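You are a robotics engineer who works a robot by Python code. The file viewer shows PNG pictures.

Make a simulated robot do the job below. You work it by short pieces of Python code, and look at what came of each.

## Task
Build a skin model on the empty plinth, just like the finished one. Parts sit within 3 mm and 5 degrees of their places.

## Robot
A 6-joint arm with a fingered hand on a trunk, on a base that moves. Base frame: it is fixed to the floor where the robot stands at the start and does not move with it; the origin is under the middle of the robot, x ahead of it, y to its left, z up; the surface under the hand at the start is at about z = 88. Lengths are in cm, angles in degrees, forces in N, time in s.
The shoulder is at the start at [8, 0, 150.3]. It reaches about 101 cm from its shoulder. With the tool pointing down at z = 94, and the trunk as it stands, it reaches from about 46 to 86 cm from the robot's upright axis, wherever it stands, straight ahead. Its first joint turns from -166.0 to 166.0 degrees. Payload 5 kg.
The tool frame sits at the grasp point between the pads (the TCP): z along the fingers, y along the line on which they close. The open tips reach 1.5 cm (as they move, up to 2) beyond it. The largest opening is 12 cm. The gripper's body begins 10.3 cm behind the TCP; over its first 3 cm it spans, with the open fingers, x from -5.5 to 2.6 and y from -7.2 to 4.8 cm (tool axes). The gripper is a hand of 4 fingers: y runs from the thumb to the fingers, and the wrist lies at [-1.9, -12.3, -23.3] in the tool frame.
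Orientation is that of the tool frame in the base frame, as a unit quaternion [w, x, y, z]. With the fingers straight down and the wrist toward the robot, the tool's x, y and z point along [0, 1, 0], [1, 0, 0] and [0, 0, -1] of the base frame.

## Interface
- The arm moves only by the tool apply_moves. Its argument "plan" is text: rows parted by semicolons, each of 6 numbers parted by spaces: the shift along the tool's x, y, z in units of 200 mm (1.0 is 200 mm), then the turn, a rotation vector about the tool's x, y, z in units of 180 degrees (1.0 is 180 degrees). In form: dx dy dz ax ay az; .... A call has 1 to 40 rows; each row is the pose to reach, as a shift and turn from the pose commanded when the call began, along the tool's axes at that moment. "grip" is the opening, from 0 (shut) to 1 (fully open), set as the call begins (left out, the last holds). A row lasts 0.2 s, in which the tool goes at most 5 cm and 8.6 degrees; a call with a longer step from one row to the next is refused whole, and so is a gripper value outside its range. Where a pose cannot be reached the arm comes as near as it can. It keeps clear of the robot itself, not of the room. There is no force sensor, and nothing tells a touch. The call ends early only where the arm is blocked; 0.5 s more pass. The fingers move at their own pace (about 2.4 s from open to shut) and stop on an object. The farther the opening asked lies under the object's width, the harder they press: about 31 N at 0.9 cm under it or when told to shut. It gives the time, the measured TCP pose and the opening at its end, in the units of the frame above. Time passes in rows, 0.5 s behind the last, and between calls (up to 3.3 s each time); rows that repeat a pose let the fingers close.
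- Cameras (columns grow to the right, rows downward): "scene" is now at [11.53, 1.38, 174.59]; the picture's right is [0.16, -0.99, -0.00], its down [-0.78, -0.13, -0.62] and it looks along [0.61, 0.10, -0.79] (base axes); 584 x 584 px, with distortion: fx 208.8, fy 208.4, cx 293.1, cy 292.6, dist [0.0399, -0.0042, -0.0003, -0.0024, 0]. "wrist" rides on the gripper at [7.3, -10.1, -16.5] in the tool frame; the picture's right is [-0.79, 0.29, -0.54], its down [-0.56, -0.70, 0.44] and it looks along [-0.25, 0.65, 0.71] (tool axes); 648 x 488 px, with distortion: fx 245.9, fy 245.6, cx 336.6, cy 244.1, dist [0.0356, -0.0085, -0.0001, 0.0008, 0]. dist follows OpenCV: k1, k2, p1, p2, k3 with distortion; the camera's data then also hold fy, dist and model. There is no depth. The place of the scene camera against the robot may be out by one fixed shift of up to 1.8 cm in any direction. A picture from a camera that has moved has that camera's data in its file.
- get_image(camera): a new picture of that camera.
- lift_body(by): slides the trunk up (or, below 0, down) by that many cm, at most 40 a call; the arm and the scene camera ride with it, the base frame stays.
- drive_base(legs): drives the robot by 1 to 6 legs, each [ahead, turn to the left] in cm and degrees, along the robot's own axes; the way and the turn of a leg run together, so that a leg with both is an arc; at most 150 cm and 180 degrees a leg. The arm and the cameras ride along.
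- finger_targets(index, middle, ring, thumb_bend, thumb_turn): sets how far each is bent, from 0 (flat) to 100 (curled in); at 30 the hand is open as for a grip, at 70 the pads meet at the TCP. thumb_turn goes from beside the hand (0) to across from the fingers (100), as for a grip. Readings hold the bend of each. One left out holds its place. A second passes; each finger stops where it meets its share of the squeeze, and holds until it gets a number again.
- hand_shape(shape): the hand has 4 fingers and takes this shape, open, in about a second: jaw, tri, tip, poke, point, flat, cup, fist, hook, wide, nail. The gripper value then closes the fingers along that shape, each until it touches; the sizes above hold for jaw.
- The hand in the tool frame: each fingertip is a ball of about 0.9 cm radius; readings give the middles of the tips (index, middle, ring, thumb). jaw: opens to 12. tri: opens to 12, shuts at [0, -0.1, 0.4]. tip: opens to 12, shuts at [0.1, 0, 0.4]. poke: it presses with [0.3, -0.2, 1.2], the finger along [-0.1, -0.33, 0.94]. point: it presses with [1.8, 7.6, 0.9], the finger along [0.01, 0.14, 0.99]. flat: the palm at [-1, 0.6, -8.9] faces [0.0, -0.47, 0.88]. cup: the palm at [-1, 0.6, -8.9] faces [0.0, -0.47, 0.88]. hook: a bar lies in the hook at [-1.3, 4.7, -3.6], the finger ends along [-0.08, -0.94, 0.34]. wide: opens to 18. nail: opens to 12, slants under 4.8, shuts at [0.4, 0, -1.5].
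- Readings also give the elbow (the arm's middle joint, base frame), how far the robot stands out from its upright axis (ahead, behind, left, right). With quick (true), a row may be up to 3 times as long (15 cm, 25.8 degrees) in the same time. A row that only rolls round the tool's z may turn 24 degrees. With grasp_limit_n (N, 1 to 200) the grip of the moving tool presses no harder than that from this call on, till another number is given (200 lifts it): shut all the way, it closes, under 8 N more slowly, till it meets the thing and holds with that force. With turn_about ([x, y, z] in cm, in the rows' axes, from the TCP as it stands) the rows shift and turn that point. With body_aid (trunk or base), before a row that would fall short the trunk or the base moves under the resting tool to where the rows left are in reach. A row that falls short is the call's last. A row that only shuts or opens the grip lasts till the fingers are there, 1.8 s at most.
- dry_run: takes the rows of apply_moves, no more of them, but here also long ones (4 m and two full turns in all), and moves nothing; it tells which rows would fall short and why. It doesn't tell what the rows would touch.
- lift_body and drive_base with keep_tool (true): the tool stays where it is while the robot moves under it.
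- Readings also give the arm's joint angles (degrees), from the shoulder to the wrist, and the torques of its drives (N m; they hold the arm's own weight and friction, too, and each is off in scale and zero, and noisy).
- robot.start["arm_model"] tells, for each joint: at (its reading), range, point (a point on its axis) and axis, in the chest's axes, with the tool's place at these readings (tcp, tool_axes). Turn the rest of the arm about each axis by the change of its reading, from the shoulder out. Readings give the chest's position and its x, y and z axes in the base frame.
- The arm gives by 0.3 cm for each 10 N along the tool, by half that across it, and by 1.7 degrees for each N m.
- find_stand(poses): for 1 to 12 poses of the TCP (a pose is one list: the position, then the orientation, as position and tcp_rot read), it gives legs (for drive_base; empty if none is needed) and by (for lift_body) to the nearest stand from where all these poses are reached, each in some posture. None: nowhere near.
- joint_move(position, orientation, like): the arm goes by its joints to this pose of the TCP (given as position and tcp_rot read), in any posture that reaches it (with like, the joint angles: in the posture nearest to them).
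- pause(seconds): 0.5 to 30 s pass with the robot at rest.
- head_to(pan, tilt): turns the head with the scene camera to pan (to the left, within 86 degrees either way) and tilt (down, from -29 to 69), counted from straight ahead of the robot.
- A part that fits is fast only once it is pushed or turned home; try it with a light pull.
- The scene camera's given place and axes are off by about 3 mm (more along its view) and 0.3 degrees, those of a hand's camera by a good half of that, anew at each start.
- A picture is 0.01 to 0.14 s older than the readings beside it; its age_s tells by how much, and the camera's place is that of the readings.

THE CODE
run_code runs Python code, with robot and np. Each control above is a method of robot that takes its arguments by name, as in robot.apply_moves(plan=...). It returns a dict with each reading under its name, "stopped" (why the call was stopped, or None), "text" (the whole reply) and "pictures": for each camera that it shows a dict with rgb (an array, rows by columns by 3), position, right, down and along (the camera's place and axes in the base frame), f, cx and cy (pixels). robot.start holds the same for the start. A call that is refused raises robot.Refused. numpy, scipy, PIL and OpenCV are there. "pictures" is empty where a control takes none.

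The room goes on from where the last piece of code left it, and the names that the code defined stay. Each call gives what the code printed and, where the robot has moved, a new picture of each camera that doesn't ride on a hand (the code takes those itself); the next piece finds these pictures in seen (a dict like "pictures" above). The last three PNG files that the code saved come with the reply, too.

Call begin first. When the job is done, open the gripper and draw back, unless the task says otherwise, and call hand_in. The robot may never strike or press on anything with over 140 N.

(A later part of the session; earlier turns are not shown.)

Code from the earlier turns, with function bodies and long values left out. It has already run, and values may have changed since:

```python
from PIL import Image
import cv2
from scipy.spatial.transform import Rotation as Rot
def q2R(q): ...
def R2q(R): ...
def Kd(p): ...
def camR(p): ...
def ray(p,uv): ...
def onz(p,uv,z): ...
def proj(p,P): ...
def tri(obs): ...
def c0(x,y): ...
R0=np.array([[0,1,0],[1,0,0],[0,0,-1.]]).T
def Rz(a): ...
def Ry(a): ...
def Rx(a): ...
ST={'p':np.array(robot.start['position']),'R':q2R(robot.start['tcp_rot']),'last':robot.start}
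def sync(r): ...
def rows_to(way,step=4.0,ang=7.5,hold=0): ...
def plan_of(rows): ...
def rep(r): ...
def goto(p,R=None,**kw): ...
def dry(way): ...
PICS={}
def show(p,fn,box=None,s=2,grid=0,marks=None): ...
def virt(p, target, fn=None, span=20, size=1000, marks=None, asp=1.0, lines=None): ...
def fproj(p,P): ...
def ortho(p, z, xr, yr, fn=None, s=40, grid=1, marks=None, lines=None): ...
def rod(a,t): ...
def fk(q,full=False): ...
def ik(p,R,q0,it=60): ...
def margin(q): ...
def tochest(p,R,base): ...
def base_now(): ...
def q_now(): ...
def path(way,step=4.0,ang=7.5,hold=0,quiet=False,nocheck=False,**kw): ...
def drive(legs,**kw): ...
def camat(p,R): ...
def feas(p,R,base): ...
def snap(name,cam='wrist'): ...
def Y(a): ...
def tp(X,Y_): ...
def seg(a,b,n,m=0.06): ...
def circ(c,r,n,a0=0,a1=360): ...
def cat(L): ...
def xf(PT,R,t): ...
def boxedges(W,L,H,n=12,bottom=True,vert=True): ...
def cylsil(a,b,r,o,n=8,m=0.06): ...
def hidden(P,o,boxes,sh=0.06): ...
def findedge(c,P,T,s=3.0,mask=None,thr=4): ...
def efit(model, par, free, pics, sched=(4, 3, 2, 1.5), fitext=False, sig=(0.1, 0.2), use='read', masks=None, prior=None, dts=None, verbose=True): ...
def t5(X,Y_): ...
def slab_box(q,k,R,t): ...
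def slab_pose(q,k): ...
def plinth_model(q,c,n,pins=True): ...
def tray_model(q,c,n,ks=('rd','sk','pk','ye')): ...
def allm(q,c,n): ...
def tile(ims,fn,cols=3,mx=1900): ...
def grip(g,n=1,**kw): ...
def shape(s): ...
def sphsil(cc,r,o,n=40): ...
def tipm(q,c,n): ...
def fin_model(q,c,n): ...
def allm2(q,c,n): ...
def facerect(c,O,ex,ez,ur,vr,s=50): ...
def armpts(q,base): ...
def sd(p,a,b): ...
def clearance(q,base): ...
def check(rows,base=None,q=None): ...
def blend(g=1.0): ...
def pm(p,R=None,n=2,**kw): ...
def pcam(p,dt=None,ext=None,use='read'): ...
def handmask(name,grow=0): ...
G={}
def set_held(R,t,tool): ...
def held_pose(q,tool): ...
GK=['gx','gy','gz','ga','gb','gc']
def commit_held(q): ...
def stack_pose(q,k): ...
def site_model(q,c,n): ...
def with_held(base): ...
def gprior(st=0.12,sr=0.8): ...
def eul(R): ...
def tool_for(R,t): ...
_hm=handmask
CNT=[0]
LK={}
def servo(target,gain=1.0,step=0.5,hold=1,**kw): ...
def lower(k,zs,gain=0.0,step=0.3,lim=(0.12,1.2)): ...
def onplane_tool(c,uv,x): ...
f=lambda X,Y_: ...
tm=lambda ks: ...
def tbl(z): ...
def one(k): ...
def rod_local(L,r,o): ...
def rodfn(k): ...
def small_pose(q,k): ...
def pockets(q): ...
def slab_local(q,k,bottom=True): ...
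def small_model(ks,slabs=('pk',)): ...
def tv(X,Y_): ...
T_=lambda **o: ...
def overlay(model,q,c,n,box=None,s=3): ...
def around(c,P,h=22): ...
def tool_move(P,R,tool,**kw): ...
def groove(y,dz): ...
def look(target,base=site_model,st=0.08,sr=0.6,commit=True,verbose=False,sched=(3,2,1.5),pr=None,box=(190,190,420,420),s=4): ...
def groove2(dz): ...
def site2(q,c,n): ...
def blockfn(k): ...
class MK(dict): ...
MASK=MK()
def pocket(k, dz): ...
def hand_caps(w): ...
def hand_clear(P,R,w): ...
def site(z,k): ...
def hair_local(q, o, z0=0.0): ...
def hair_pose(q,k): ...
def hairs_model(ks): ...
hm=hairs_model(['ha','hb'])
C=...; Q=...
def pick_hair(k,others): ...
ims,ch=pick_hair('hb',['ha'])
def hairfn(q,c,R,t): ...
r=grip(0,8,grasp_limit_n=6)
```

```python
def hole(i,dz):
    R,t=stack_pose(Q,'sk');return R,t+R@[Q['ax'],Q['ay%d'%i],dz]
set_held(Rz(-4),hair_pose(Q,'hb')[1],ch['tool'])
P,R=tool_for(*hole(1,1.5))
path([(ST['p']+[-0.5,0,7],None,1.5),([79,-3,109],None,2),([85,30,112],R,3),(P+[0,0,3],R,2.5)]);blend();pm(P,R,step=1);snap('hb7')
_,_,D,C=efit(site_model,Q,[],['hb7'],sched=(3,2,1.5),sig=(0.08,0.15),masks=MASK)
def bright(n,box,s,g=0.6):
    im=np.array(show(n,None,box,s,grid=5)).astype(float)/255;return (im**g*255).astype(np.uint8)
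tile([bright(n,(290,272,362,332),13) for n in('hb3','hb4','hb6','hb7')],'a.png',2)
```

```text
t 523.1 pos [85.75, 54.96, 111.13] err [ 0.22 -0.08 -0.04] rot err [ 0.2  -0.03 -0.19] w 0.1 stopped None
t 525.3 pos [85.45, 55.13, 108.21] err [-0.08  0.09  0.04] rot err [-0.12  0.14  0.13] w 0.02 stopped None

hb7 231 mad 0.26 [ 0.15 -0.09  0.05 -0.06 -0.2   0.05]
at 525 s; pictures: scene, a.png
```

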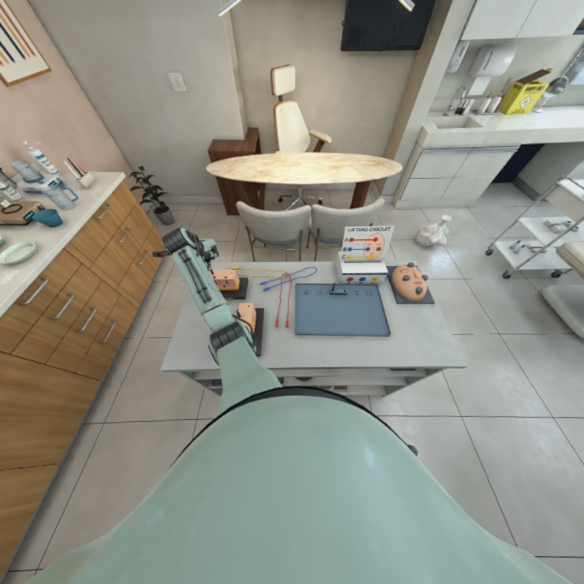

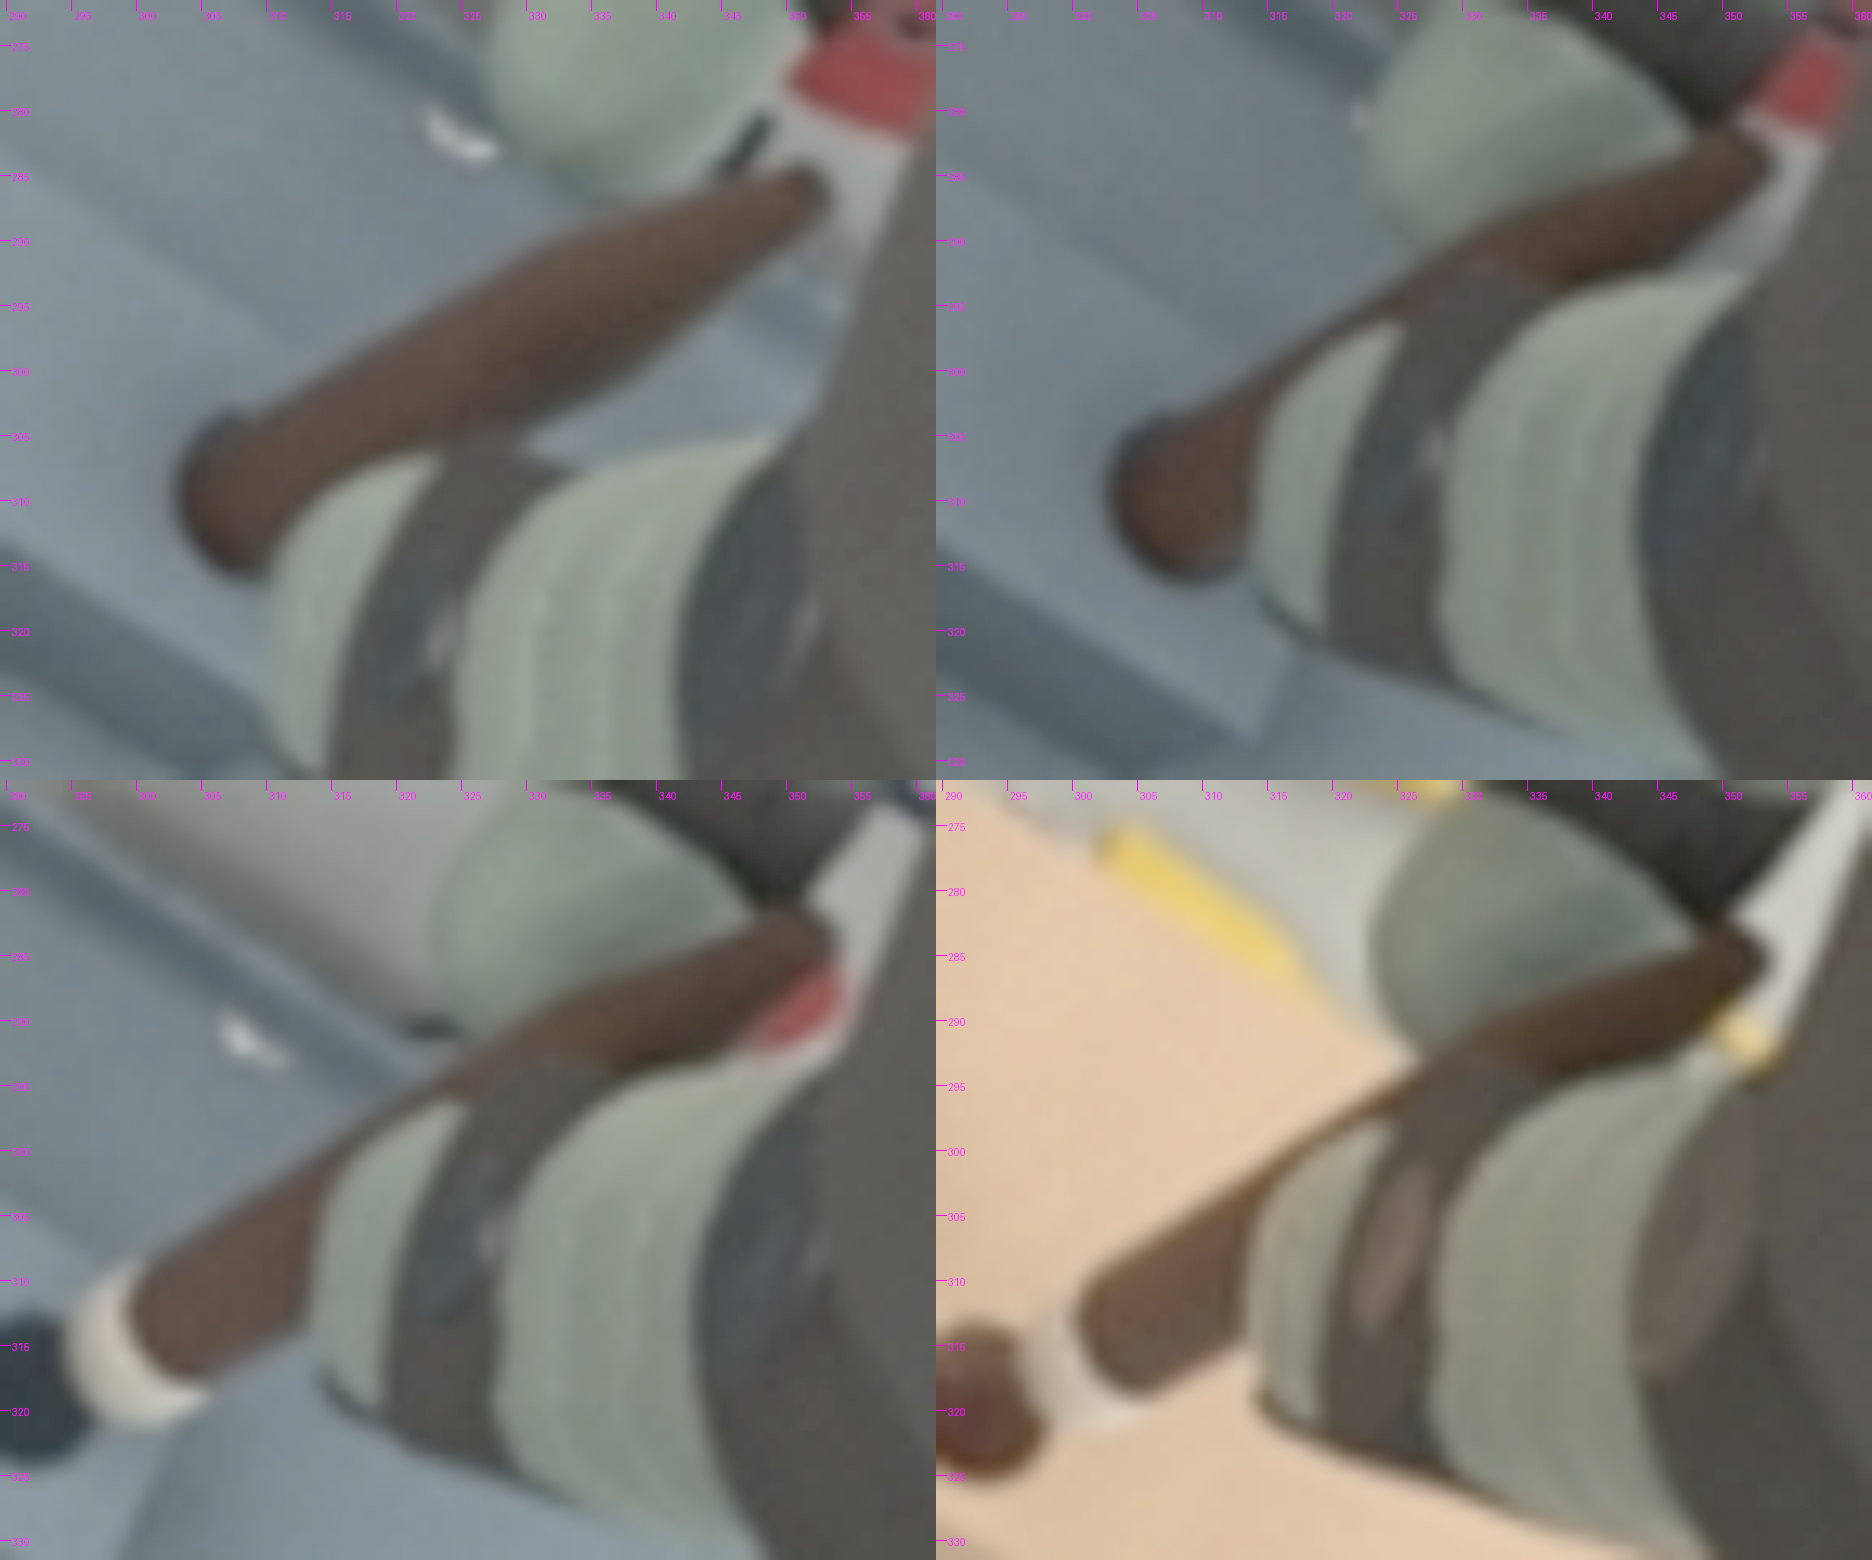

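```python
def hair_local(q,o,z0=0.0):
    r=q['hr'];zb=q['hb_'];E=[cylsil([0,0,max(z0,zb)],[0,0,q['hc']],r,o,12,0.05)]
    w=np.array([o[0],o[1],0.]);w/=np.linalg.norm(w);s=np.cross([0,0,1.],w)
    for sg in(1,-1): E.append(seg(s*sg*r+[0,0,q['hc']],s*sg*q['ht']+[0,0,q['hl']],5,.15))
    a=np.radians([-40,0,40])[:,None];E.append((q['ht']*(-np.cos(a)*w+np.sin(a)*s)+[0,0,q['hl']],np.sin(a)*w+np.cos(a)*s))
    if z0==0:
        a=np.radians([-70,-50,-30,-10,10,30,50,70])[:,None];T=-np.sin(a)*w+np.cos(a)*s
        E.append((q['hrb']*(np.cos(a)*w+np.sin(a)*s)+[0,0,q['hz0']],T));E.append((q['hrb']*(np.cos(a)*w+np.sin(a)*s)+[0,0,zb],T))
    return cat(E)
Q.update(hb_=1.1,hrb=.52,hz0=0.0)
# hand mask for hairs: thumb only, by colour
def hairmask(n):
    M=_hm(n,0);rgb=PICS[n]['rgb'].astype(float);br=((rgb[...,0]>1.22*rgb[...,1])&(rgb[...,0]<130)).astype(np.uint8)
    br=cv2.morphologyEx(br,cv2.MORPH_OPEN,np.ones((2,2),np.uint8));keep=np.zeros_like(br);keep[275:325,295:358]=1
    M[(cv2.dilate(br,np.ones((3,3),np.uint8))*keep)>0]=0
    c=camat(np.zeros(3),np.eye(3));th=np.array(PICS[n]['st']['fingertips'][3])
    for p,r in((th,1.08),(th+[0,-.6,-1.6],1.25),(th+[0,-.9,-2.8],1.3)):
        cv2.fillConvexPoly(M,np.round(fproj(c,sphsil(p,r,c['position'],20)[0])).astype(np.int32),1)
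    return M
def hairfit(names,calib=False,pr=None):
    for n in names: MASK[n]=hairmask(n)
    def m(q,c,n):
        R,t=held_pose(q,c['tool']);return (*xf(hair_local(q,R.T@(c['position']-t),2.3 if n.endswith('4') else 0),R,t),[])
    pr=pr or dict(gx=(0,.07),gy=(0,.07),gz=(0,.03),ga=(0,2.5),gb=(0,2.5),gc=(0,.01))
    q,_,_,C=efit(m,Q,GK+(['hb_','hrb','hz0'] if calib else []),names,sched=(3,2,1.5),sig=None,masks=MASK,prior=pr)
    return q,[overlay(m,q,C[n],n,(288,272,362,332),12) for n in names]
q,ims=hairfit(['hb4','hb6'],True);Q.update({k:q[k] for k in('hb_','hrb','hz0')});commit_held(q);print(G['t'],eul(R0@G['R']))
prh=dict(gx=(0,.08),gy=(0,.08),gz=(0,.03),ga=(0,1),gb=(0,1),gc=(0,.01))
q,i2=hairfit(['hb7'],pr=prh);commit_held(q);print(G['t'],eul(R0@G['R']),'pinch pt',G['t']+G['R']@[0,0,5.62],ST['last']['fingertips'])
tile(ims+i2+[np.array(Image.fromarray(MASK['hb7']*255).crop((288,272,362,332)).resize((888,720)).convert('RGB'))],'a.png',2)
```

```text
gx=-0.03(0.06) gy=-0.06(0.04) gz=0.00(0.03) ga=-0.35(0.34) gb=2.05(0.49) gc=-0.00(0.01) hb_=0.76(0.16) hrb=0.49(0.05) hz0=-0.21(0.18)
hb4 13 mad 0.07 None
hb6 33 mad 0.06 None
[-0.03 -0.08  6.05] [-0.33  2.35 -0.06]
gx=-0.02(0.03) gy=-0.12(0.02) gz=0.00(0.03) ga=-0.32(0.46) gb=0.12(0.85) gc=0.00(0.01)
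hb7 30 mad 0.10 None
[-0.15 -0.1   6.05] [-0.65  2.46 -0.05] pinch pt [-0.08  0.14  0.43] [[0.19, 1.12, 0.54], [-1.13, -0.31, -6.71], [-3.27, -0.65, -7.65], [0.04, -1.21, 0.39]]
at 525 s; pictures: a.png
```

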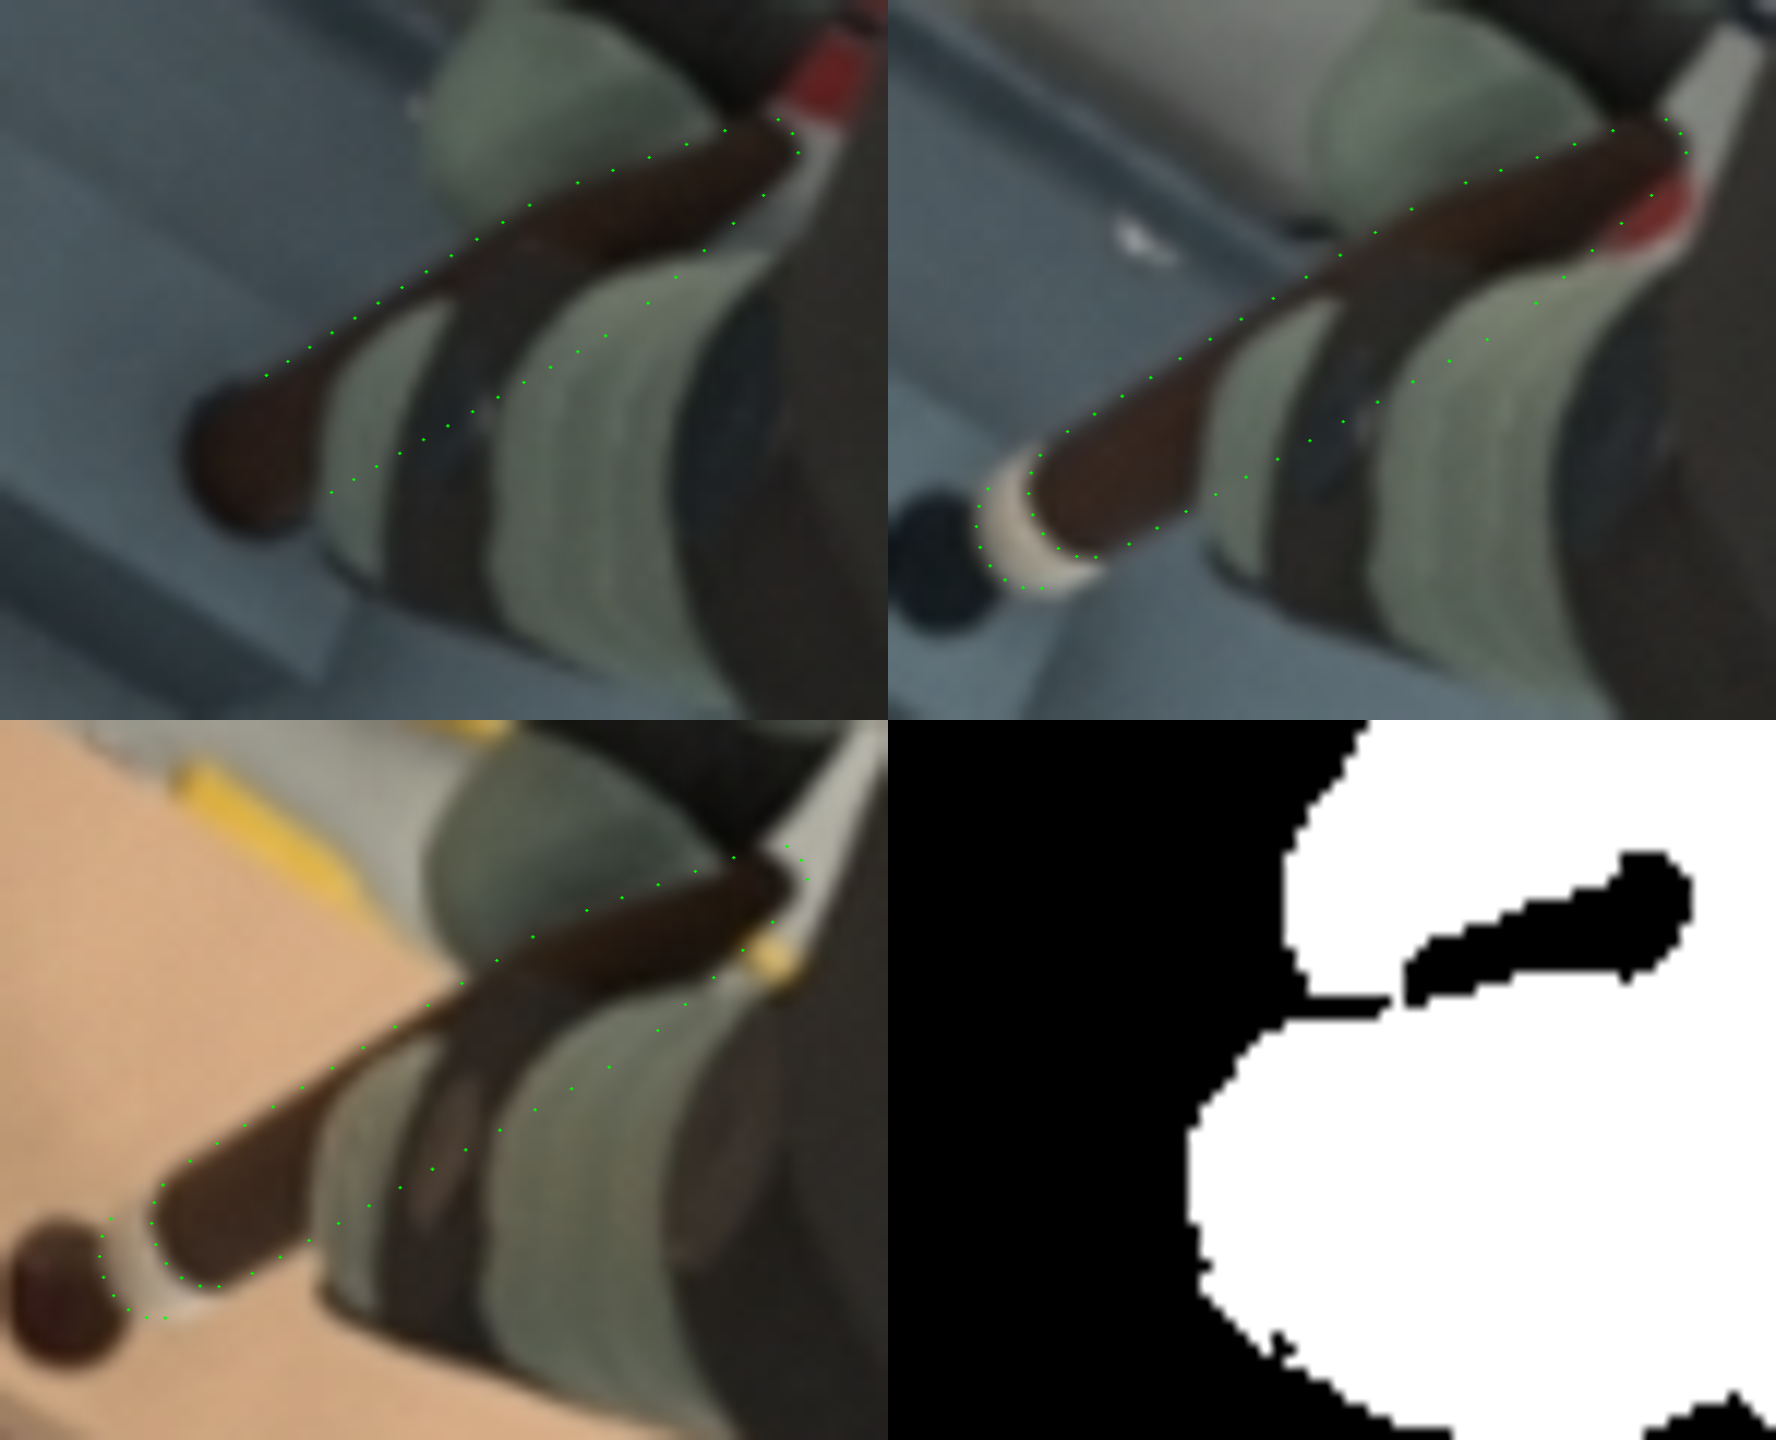

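```python
import inspect
print(prh)
print(G)
print(ST['p'], eul(ST['R']) if callable(eul) else None)
```

```text
{'gx': (0, 0.08), 'gy': (0, 0.08), 'gz': (0, 0.03), 'ga': (0, 1), 'gb': (0, 1), 'gc': (0, 0.01)}
{'k': 'hair', 'R': array([[-0.  ,  1.  ,  0.01],
       [ 1.  ,  0.  ,  0.04],
       [ 0.04,  0.01, -1.  ]]), 't': array([-0.15, -0.1 ,  6.05]), 'fn': <function hairfn at 0x7f4c17d0ccc0>}
[ 85.53  55.04 108.17] [131.32 122.76   0.29]
at 525 s; pictures: none, as the robot has not moved
```

```python
def hlook(target,commit=True,pr=None,box=(280,265,390,365),s=9,sched=(3,2,1.5),n=None):
    if n is None:
        CNT[0]+=1;n='s%d'%CNT[0];snap(n)
    MASK[n]=hairmask(n)
    q,_,D,C=efit(with_held(site_model),Q,GK,[n],sched=sched,sig=(0.08,0.15),masks=MASK,prior=pr or prh,verbose=False)
    Rh,th=held_pose(q,C[n]['tool']);Rt,tt=target
    ax=Rt.T@Rh[:,2]
    print(n,'off',Rt.T@(th-tt),'axis tilt deg',np.degrees(ax[:2]),'| slip',np.array([q[k] for k in GK]),'| dt',D[n][:3])
    im=overlay(with_held(site_model),q,C[n],n,box,s)
    if commit: commit_held(q)
    LK.update(n=n,tool=C[n]['tool'],im=im,obj=(Rh,th),cam=C[n]);return im
im=hlook(hole(1,1.5))
tile([im,bright(LK['n'],(280,265,390,365),9)],'a.png',2)
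print(hole(1,0), ST['last']['joint_torques'] if 'joint_torques' in ST['last'] else ST['last'].keys())
print(G['R'], G['t'])
```

```text
s65 off [ 0.06 -0.15  0.07] axis tilt deg [2.13 0.93] | slip [-0.   -0.01  0.   -0.09  0.05  0.  ] | dt [ 0.15 -0.09  0.04]
(array([[ 1.  ,  0.07,  0.  ],
       [-0.07,  1.  , -0.  ],
       [-0.  ,  0.  ,  1.  ]]), array([ 85.52,  55.08, 100.62])) dict_keys(['stopped', 'text', 'time', 'position', 'tcp_rot', 'width', 'shape', 'bend', 'fingertips', 'joint angles', 'joint torques', 'elbow', "joints allow a turn about the tool's z of", 'trunk travel left (down, up)', 'robot x, y, heading', 'stands out', 'chest position', 'chest axes', 'head pan, tilt', 'pictures'])
[[-0.    1.    0.01]
 [ 1.    0.    0.04]
 [ 0.04  0.01 -1.  ]] [-0.15 -0.1   6.05]
at 525 s; pictures: a.png
```

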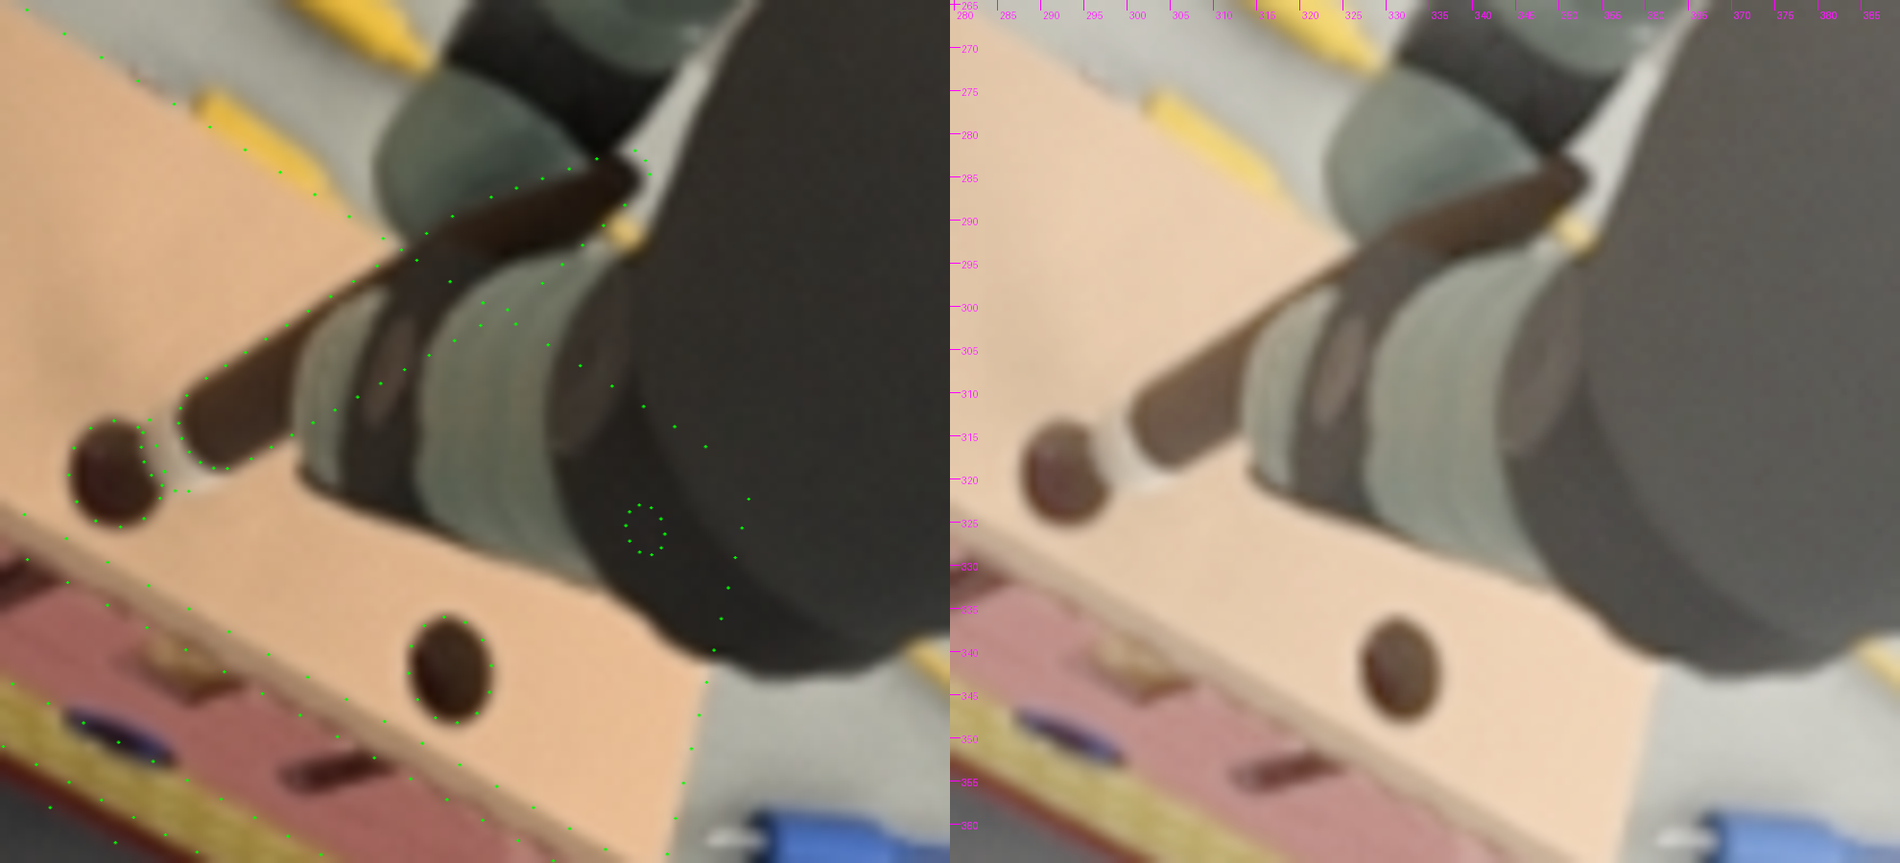

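```python
P,R=tool_for(*hole(1,0.7));print(P,LK['tool'][0],np.degrees(Rot.from_matrix(R@LK['tool'][1].T).as_rotvec()))
r=servo(hole(1,0.7),step=0.3,hold=2);print(r['joint torques'])
im=hlook(hole(1,0.7))
tile([im,bright(LK['n'],(280,265,390,365),9)],'a.png',2)
```

```text
[ 85.36  55.16 107.36] [ 85.65  55.09 108.24] [ 0.78 -2.19 -0.09]
t 526.8 pos [85.25, 55.18, 107.32] err [0.   0.07 0.02] rot err [ 0.08 -0.06 -0.34] w 0.08 stopped None
[-0.55, 39.29, 0.78, 11.73, -0.38, 1.01, -0.21]
s66 off [0.05 0.04 0.01] axis tilt deg [ 0.07 -0.28] | slip [-0.01 -0.    0.   -0.03  0.09  0.  ] | dt [0.14 0.   0.05]
at 527 s; pictures: scene, a.png
```

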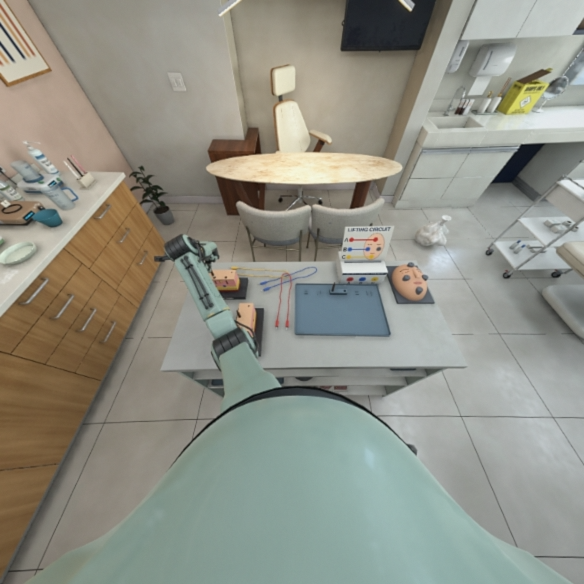

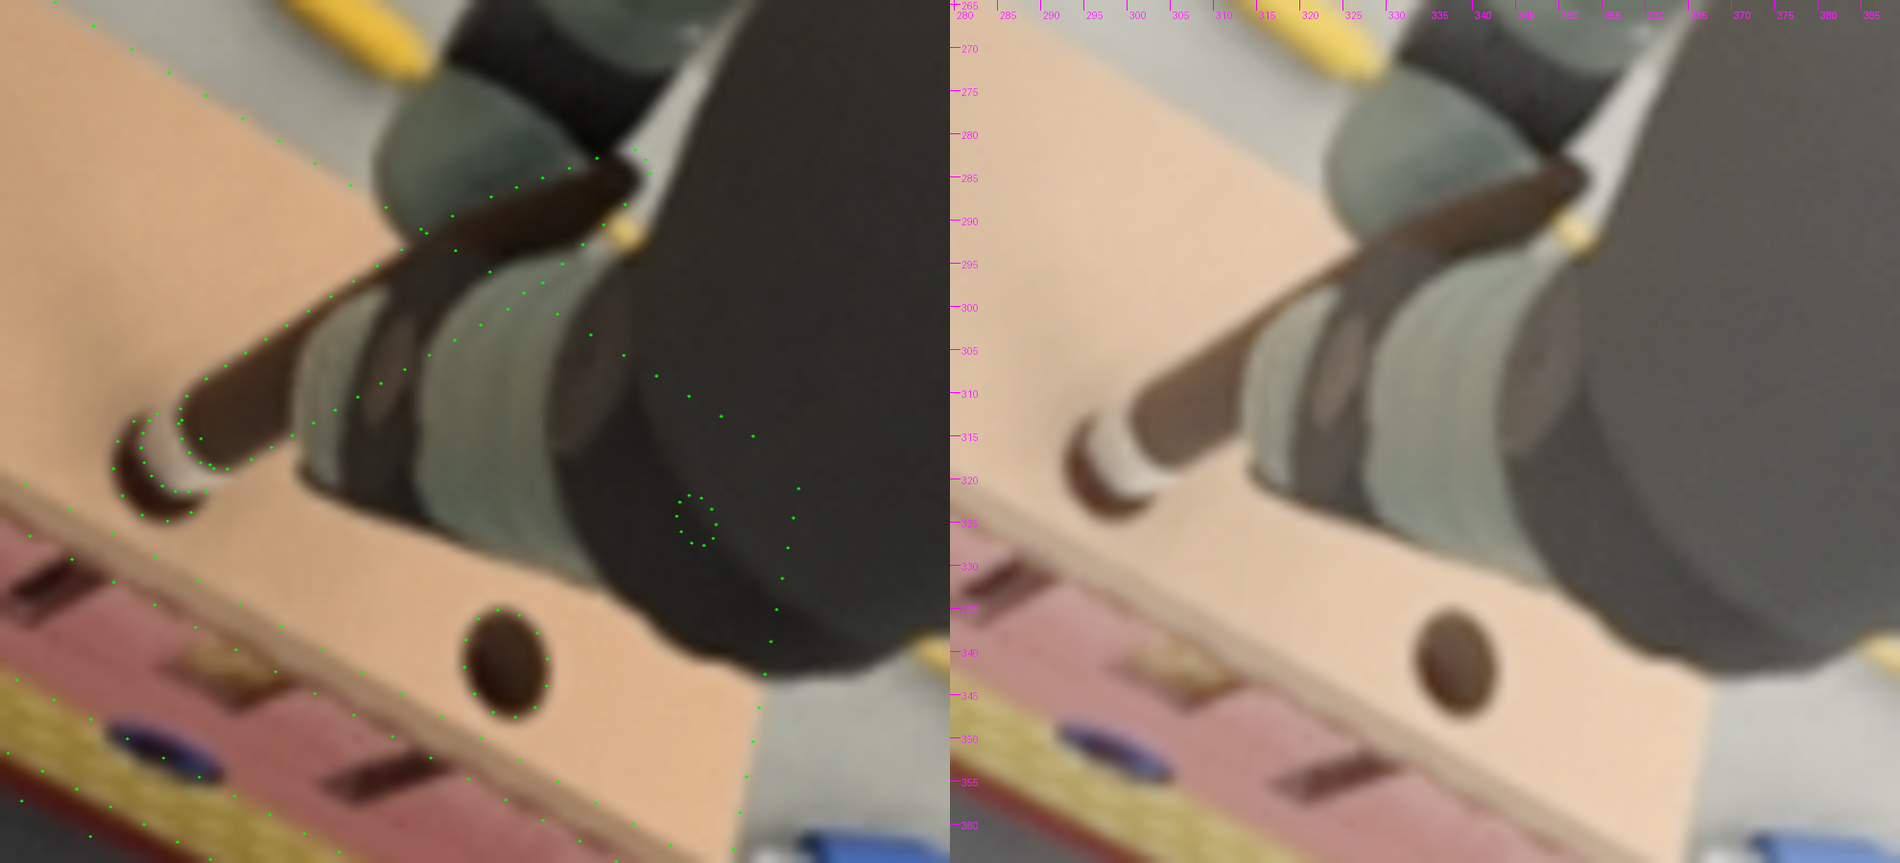

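```python
def holeo(i,dz,dx=0,dy=0):
    R,t=hole(i,dz);return R,t+R@[dx,dy,0]
r=servo(holeo(1,0.25,-0.02,0.01),step=0.2,hold=2);print(r['joint torques'])
im=hlook(hole(1,0.25),box=(285,275,360,340),s=12)
tile([im,bright(LK['n'],(285,275,360,340),12)],'a.png',2)
```

```text
t 527.9 pos [85.21, 55.24, 106.92] err [0.04 0.12 0.08] rot err [-0.13  0.17  0.13] w 0.15 stopped None
[-0.17, 37.59, 0.63, 11.97, -0.38, 1.12, -0.2]
s67 off [-0.12  0.01 -0.02] axis tilt deg [-0.05  0.61] | slip [-0.03  0.01 -0.   -0.34 -0.14 -0.  ] | dt [ 0.08 -0.03 -0.01]
at 528 s; pictures: scene, a.png
```

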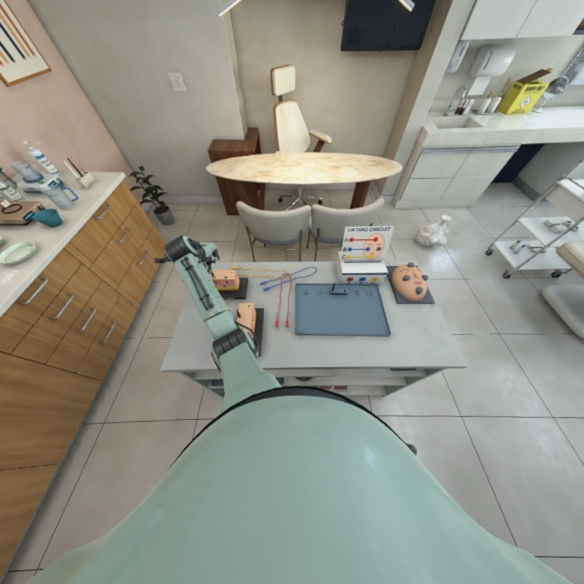

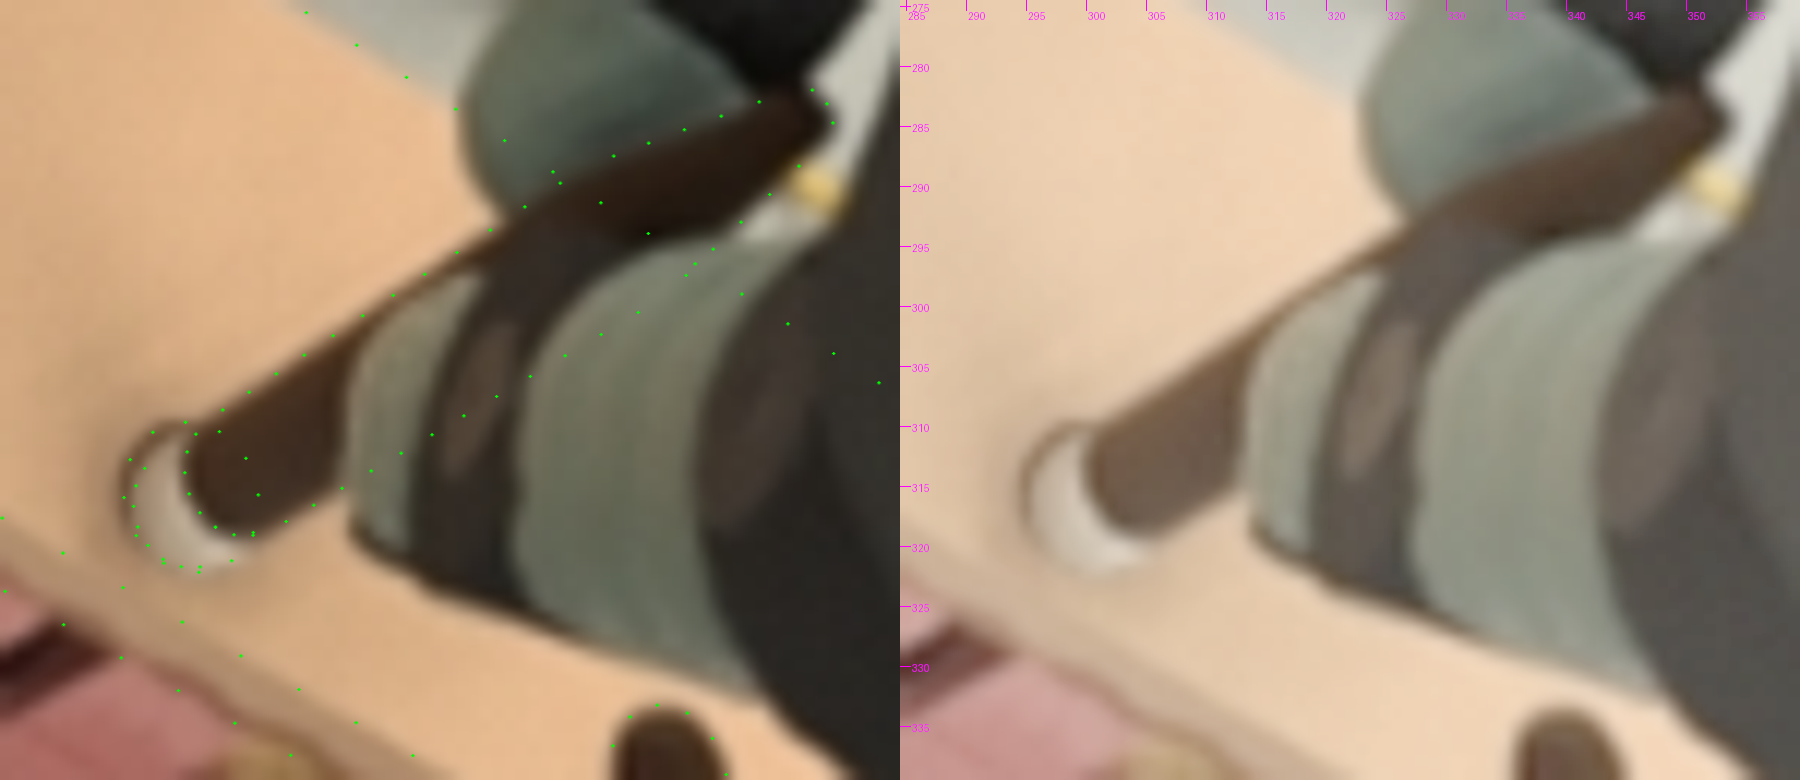

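```python
tile([bright('s66',(285,275,360,340),12),bright('s67',(285,275,360,340),12)],'a.png',2)
for n in('s65','s66','s67'): print(n,PICS[n]['st']['fingertips'],PICS[n]['st']['bend'],PICS[n]['st']['position'],PICS[n]['st']['joint torques'])
print(Q['hz0'],Q['hb_'],Q['hrb'],Q['hz'],Q['tz'],Q['kz']); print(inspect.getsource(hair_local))
```

```text
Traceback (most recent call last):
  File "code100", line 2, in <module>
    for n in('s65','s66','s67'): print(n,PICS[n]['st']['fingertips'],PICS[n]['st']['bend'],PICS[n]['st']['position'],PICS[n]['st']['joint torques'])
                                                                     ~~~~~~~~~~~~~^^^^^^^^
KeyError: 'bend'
at 528 s; pictures: a.png
```

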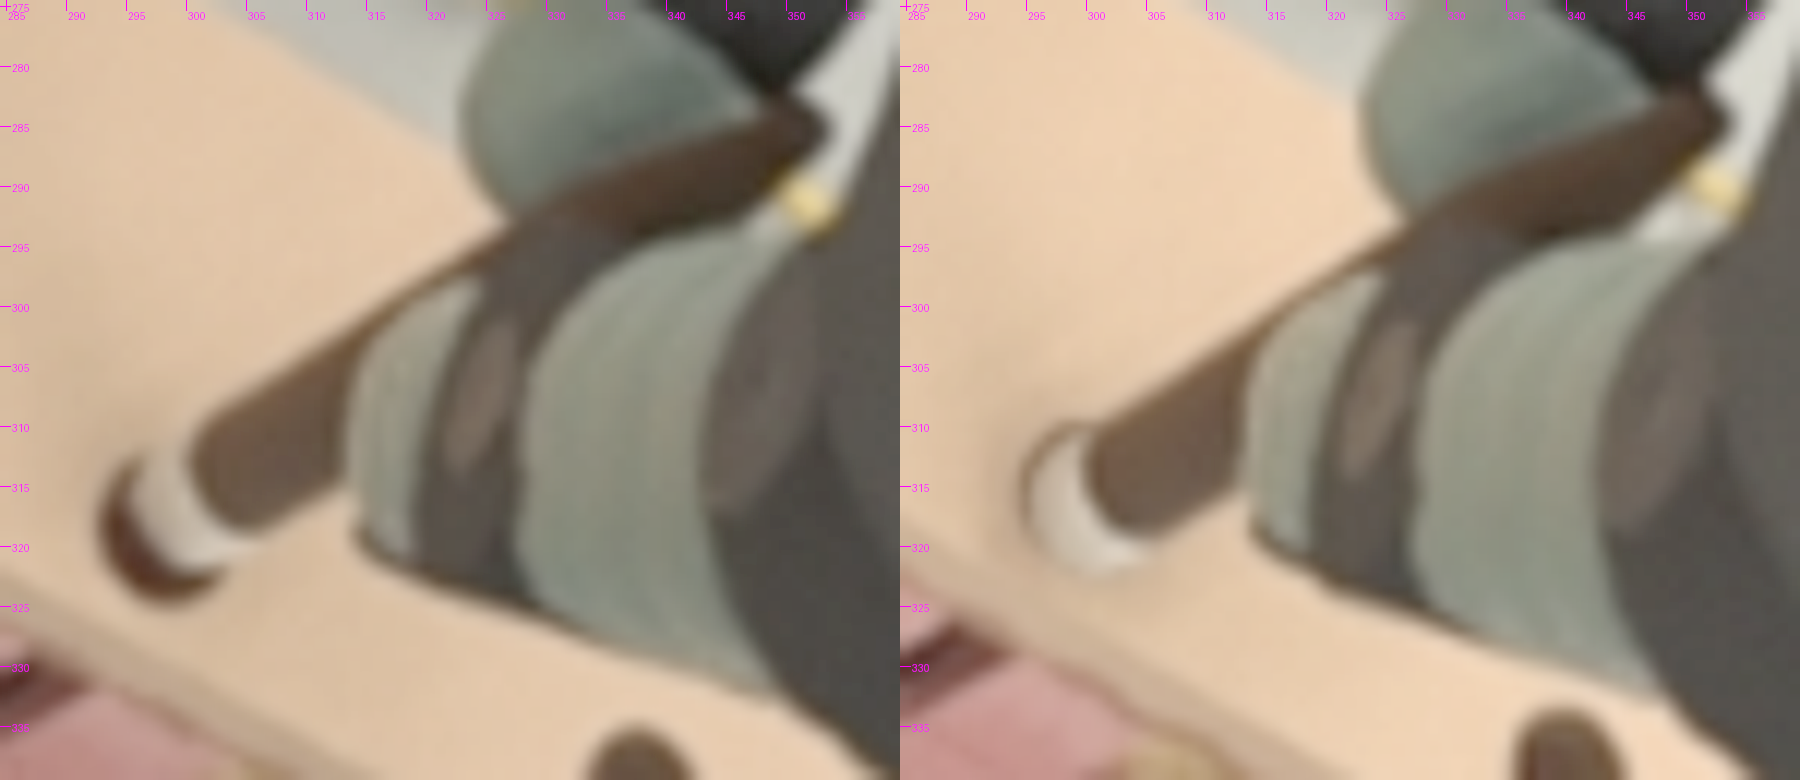

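```python
print(Q['hz0'],Q['hb_'],Q['hrb'],Q['hz'],Q['tz'],Q['kz'])
r=goto(ST['p']+[0.09,-0.02,0.06],ST['R'],step=0.2,hold=2);print(r['joint torques'],r['fingertips'][0],r['fingertips'][3])
im=hlook(hole(1,0.25),box=(285,275,360,340),s=12)
tile([im,bright(LK['n'],(285,275,360,340),12)],'a.png',2)
```

```text
-0.20537549453247492 0.755141818639899 0.48578582122988256 88.75 88.66118413926462 90.57009574335359
t 528.6 pos [85.27, 55.19, 106.96] err [0.01 0.09 0.06] rot err [-0.13  0.17  0.13] w 0.15 stopped None
[0.06, 38.87, 1.03, 11.74, -0.44, 1.06, -0.21] [0.19, 1.12, 0.54] [0.04, -1.21, 0.39]
s68 off [-0.03  0.01  0.07] axis tilt deg [0.12 0.55] | slip [-0.02  0.01 -0.    0.01  0.15  0.  ] | dt [ 0.09 -0.01  0.04]
at 529 s; pictures: scene, a.png
```

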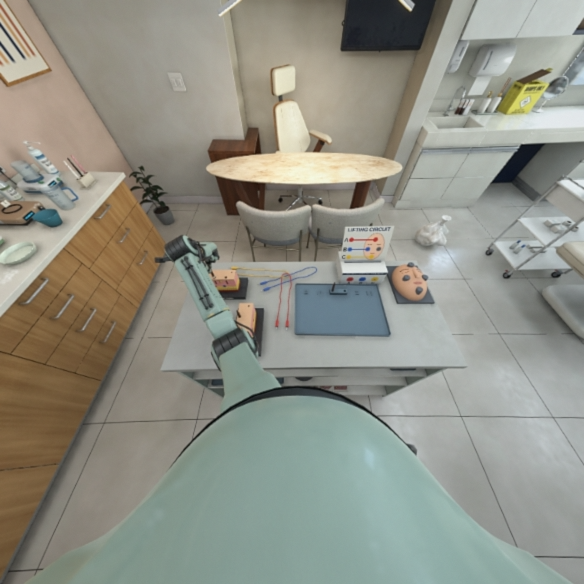

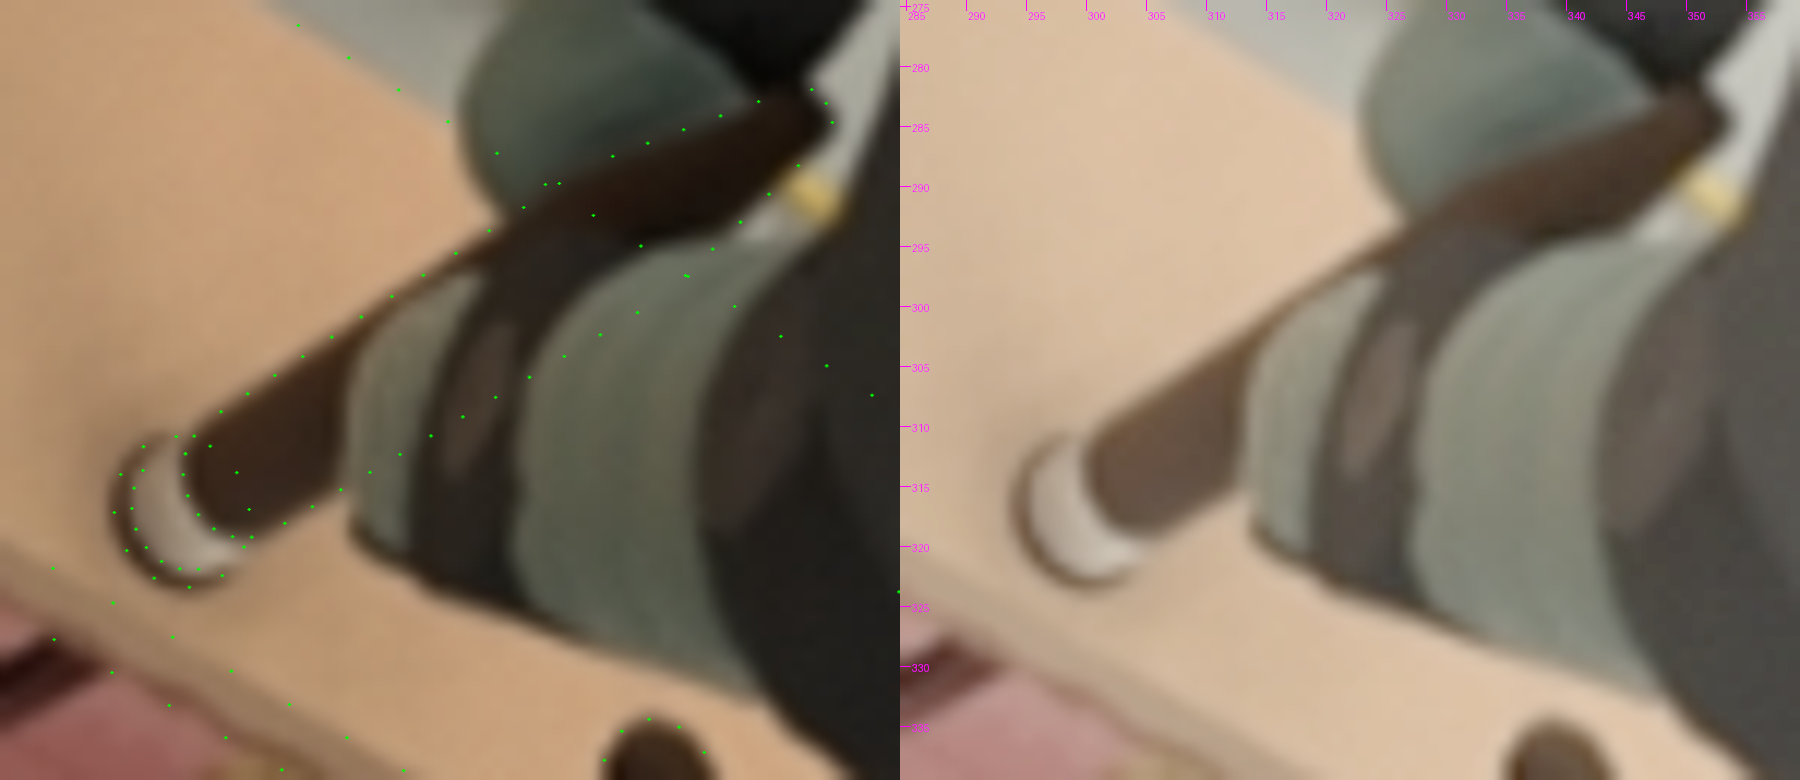

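```python
r=goto(ST['p']+[0.06,-0.02,-0.4],ST['R'],step=0.15,hold=2);print(r['joint torques'],r['fingertips'][0],r['fingertips'][3])
im=hlook(hole(1,0),box=(285,275,360,340),s=12,commit=False)
tile([im,bright(LK['n'],(285,275,360,340),12)],'a.png',2)
```

```text
t 529.7 pos [85.19, 55.23, 106.53] err [-0.13  0.15  0.03] rot err [-0.21  0.09 -0.03] w 0.15 stopped None
[-0.17, 37.64, 0.45, 10.68, -0.4, 1.0, -0.13] [0.19, 1.12, 0.54] [0.04, -1.21, 0.39]
s69 off [-0.04 -0.04 -0.07] axis tilt deg [-0.47  0.72] | slip [ 0.05 -0.02  0.   -0.14 -0.52  0.  ] | dt [ 0.13 -0.06  0.03]
at 530 s; pictures: scene, a.png
```

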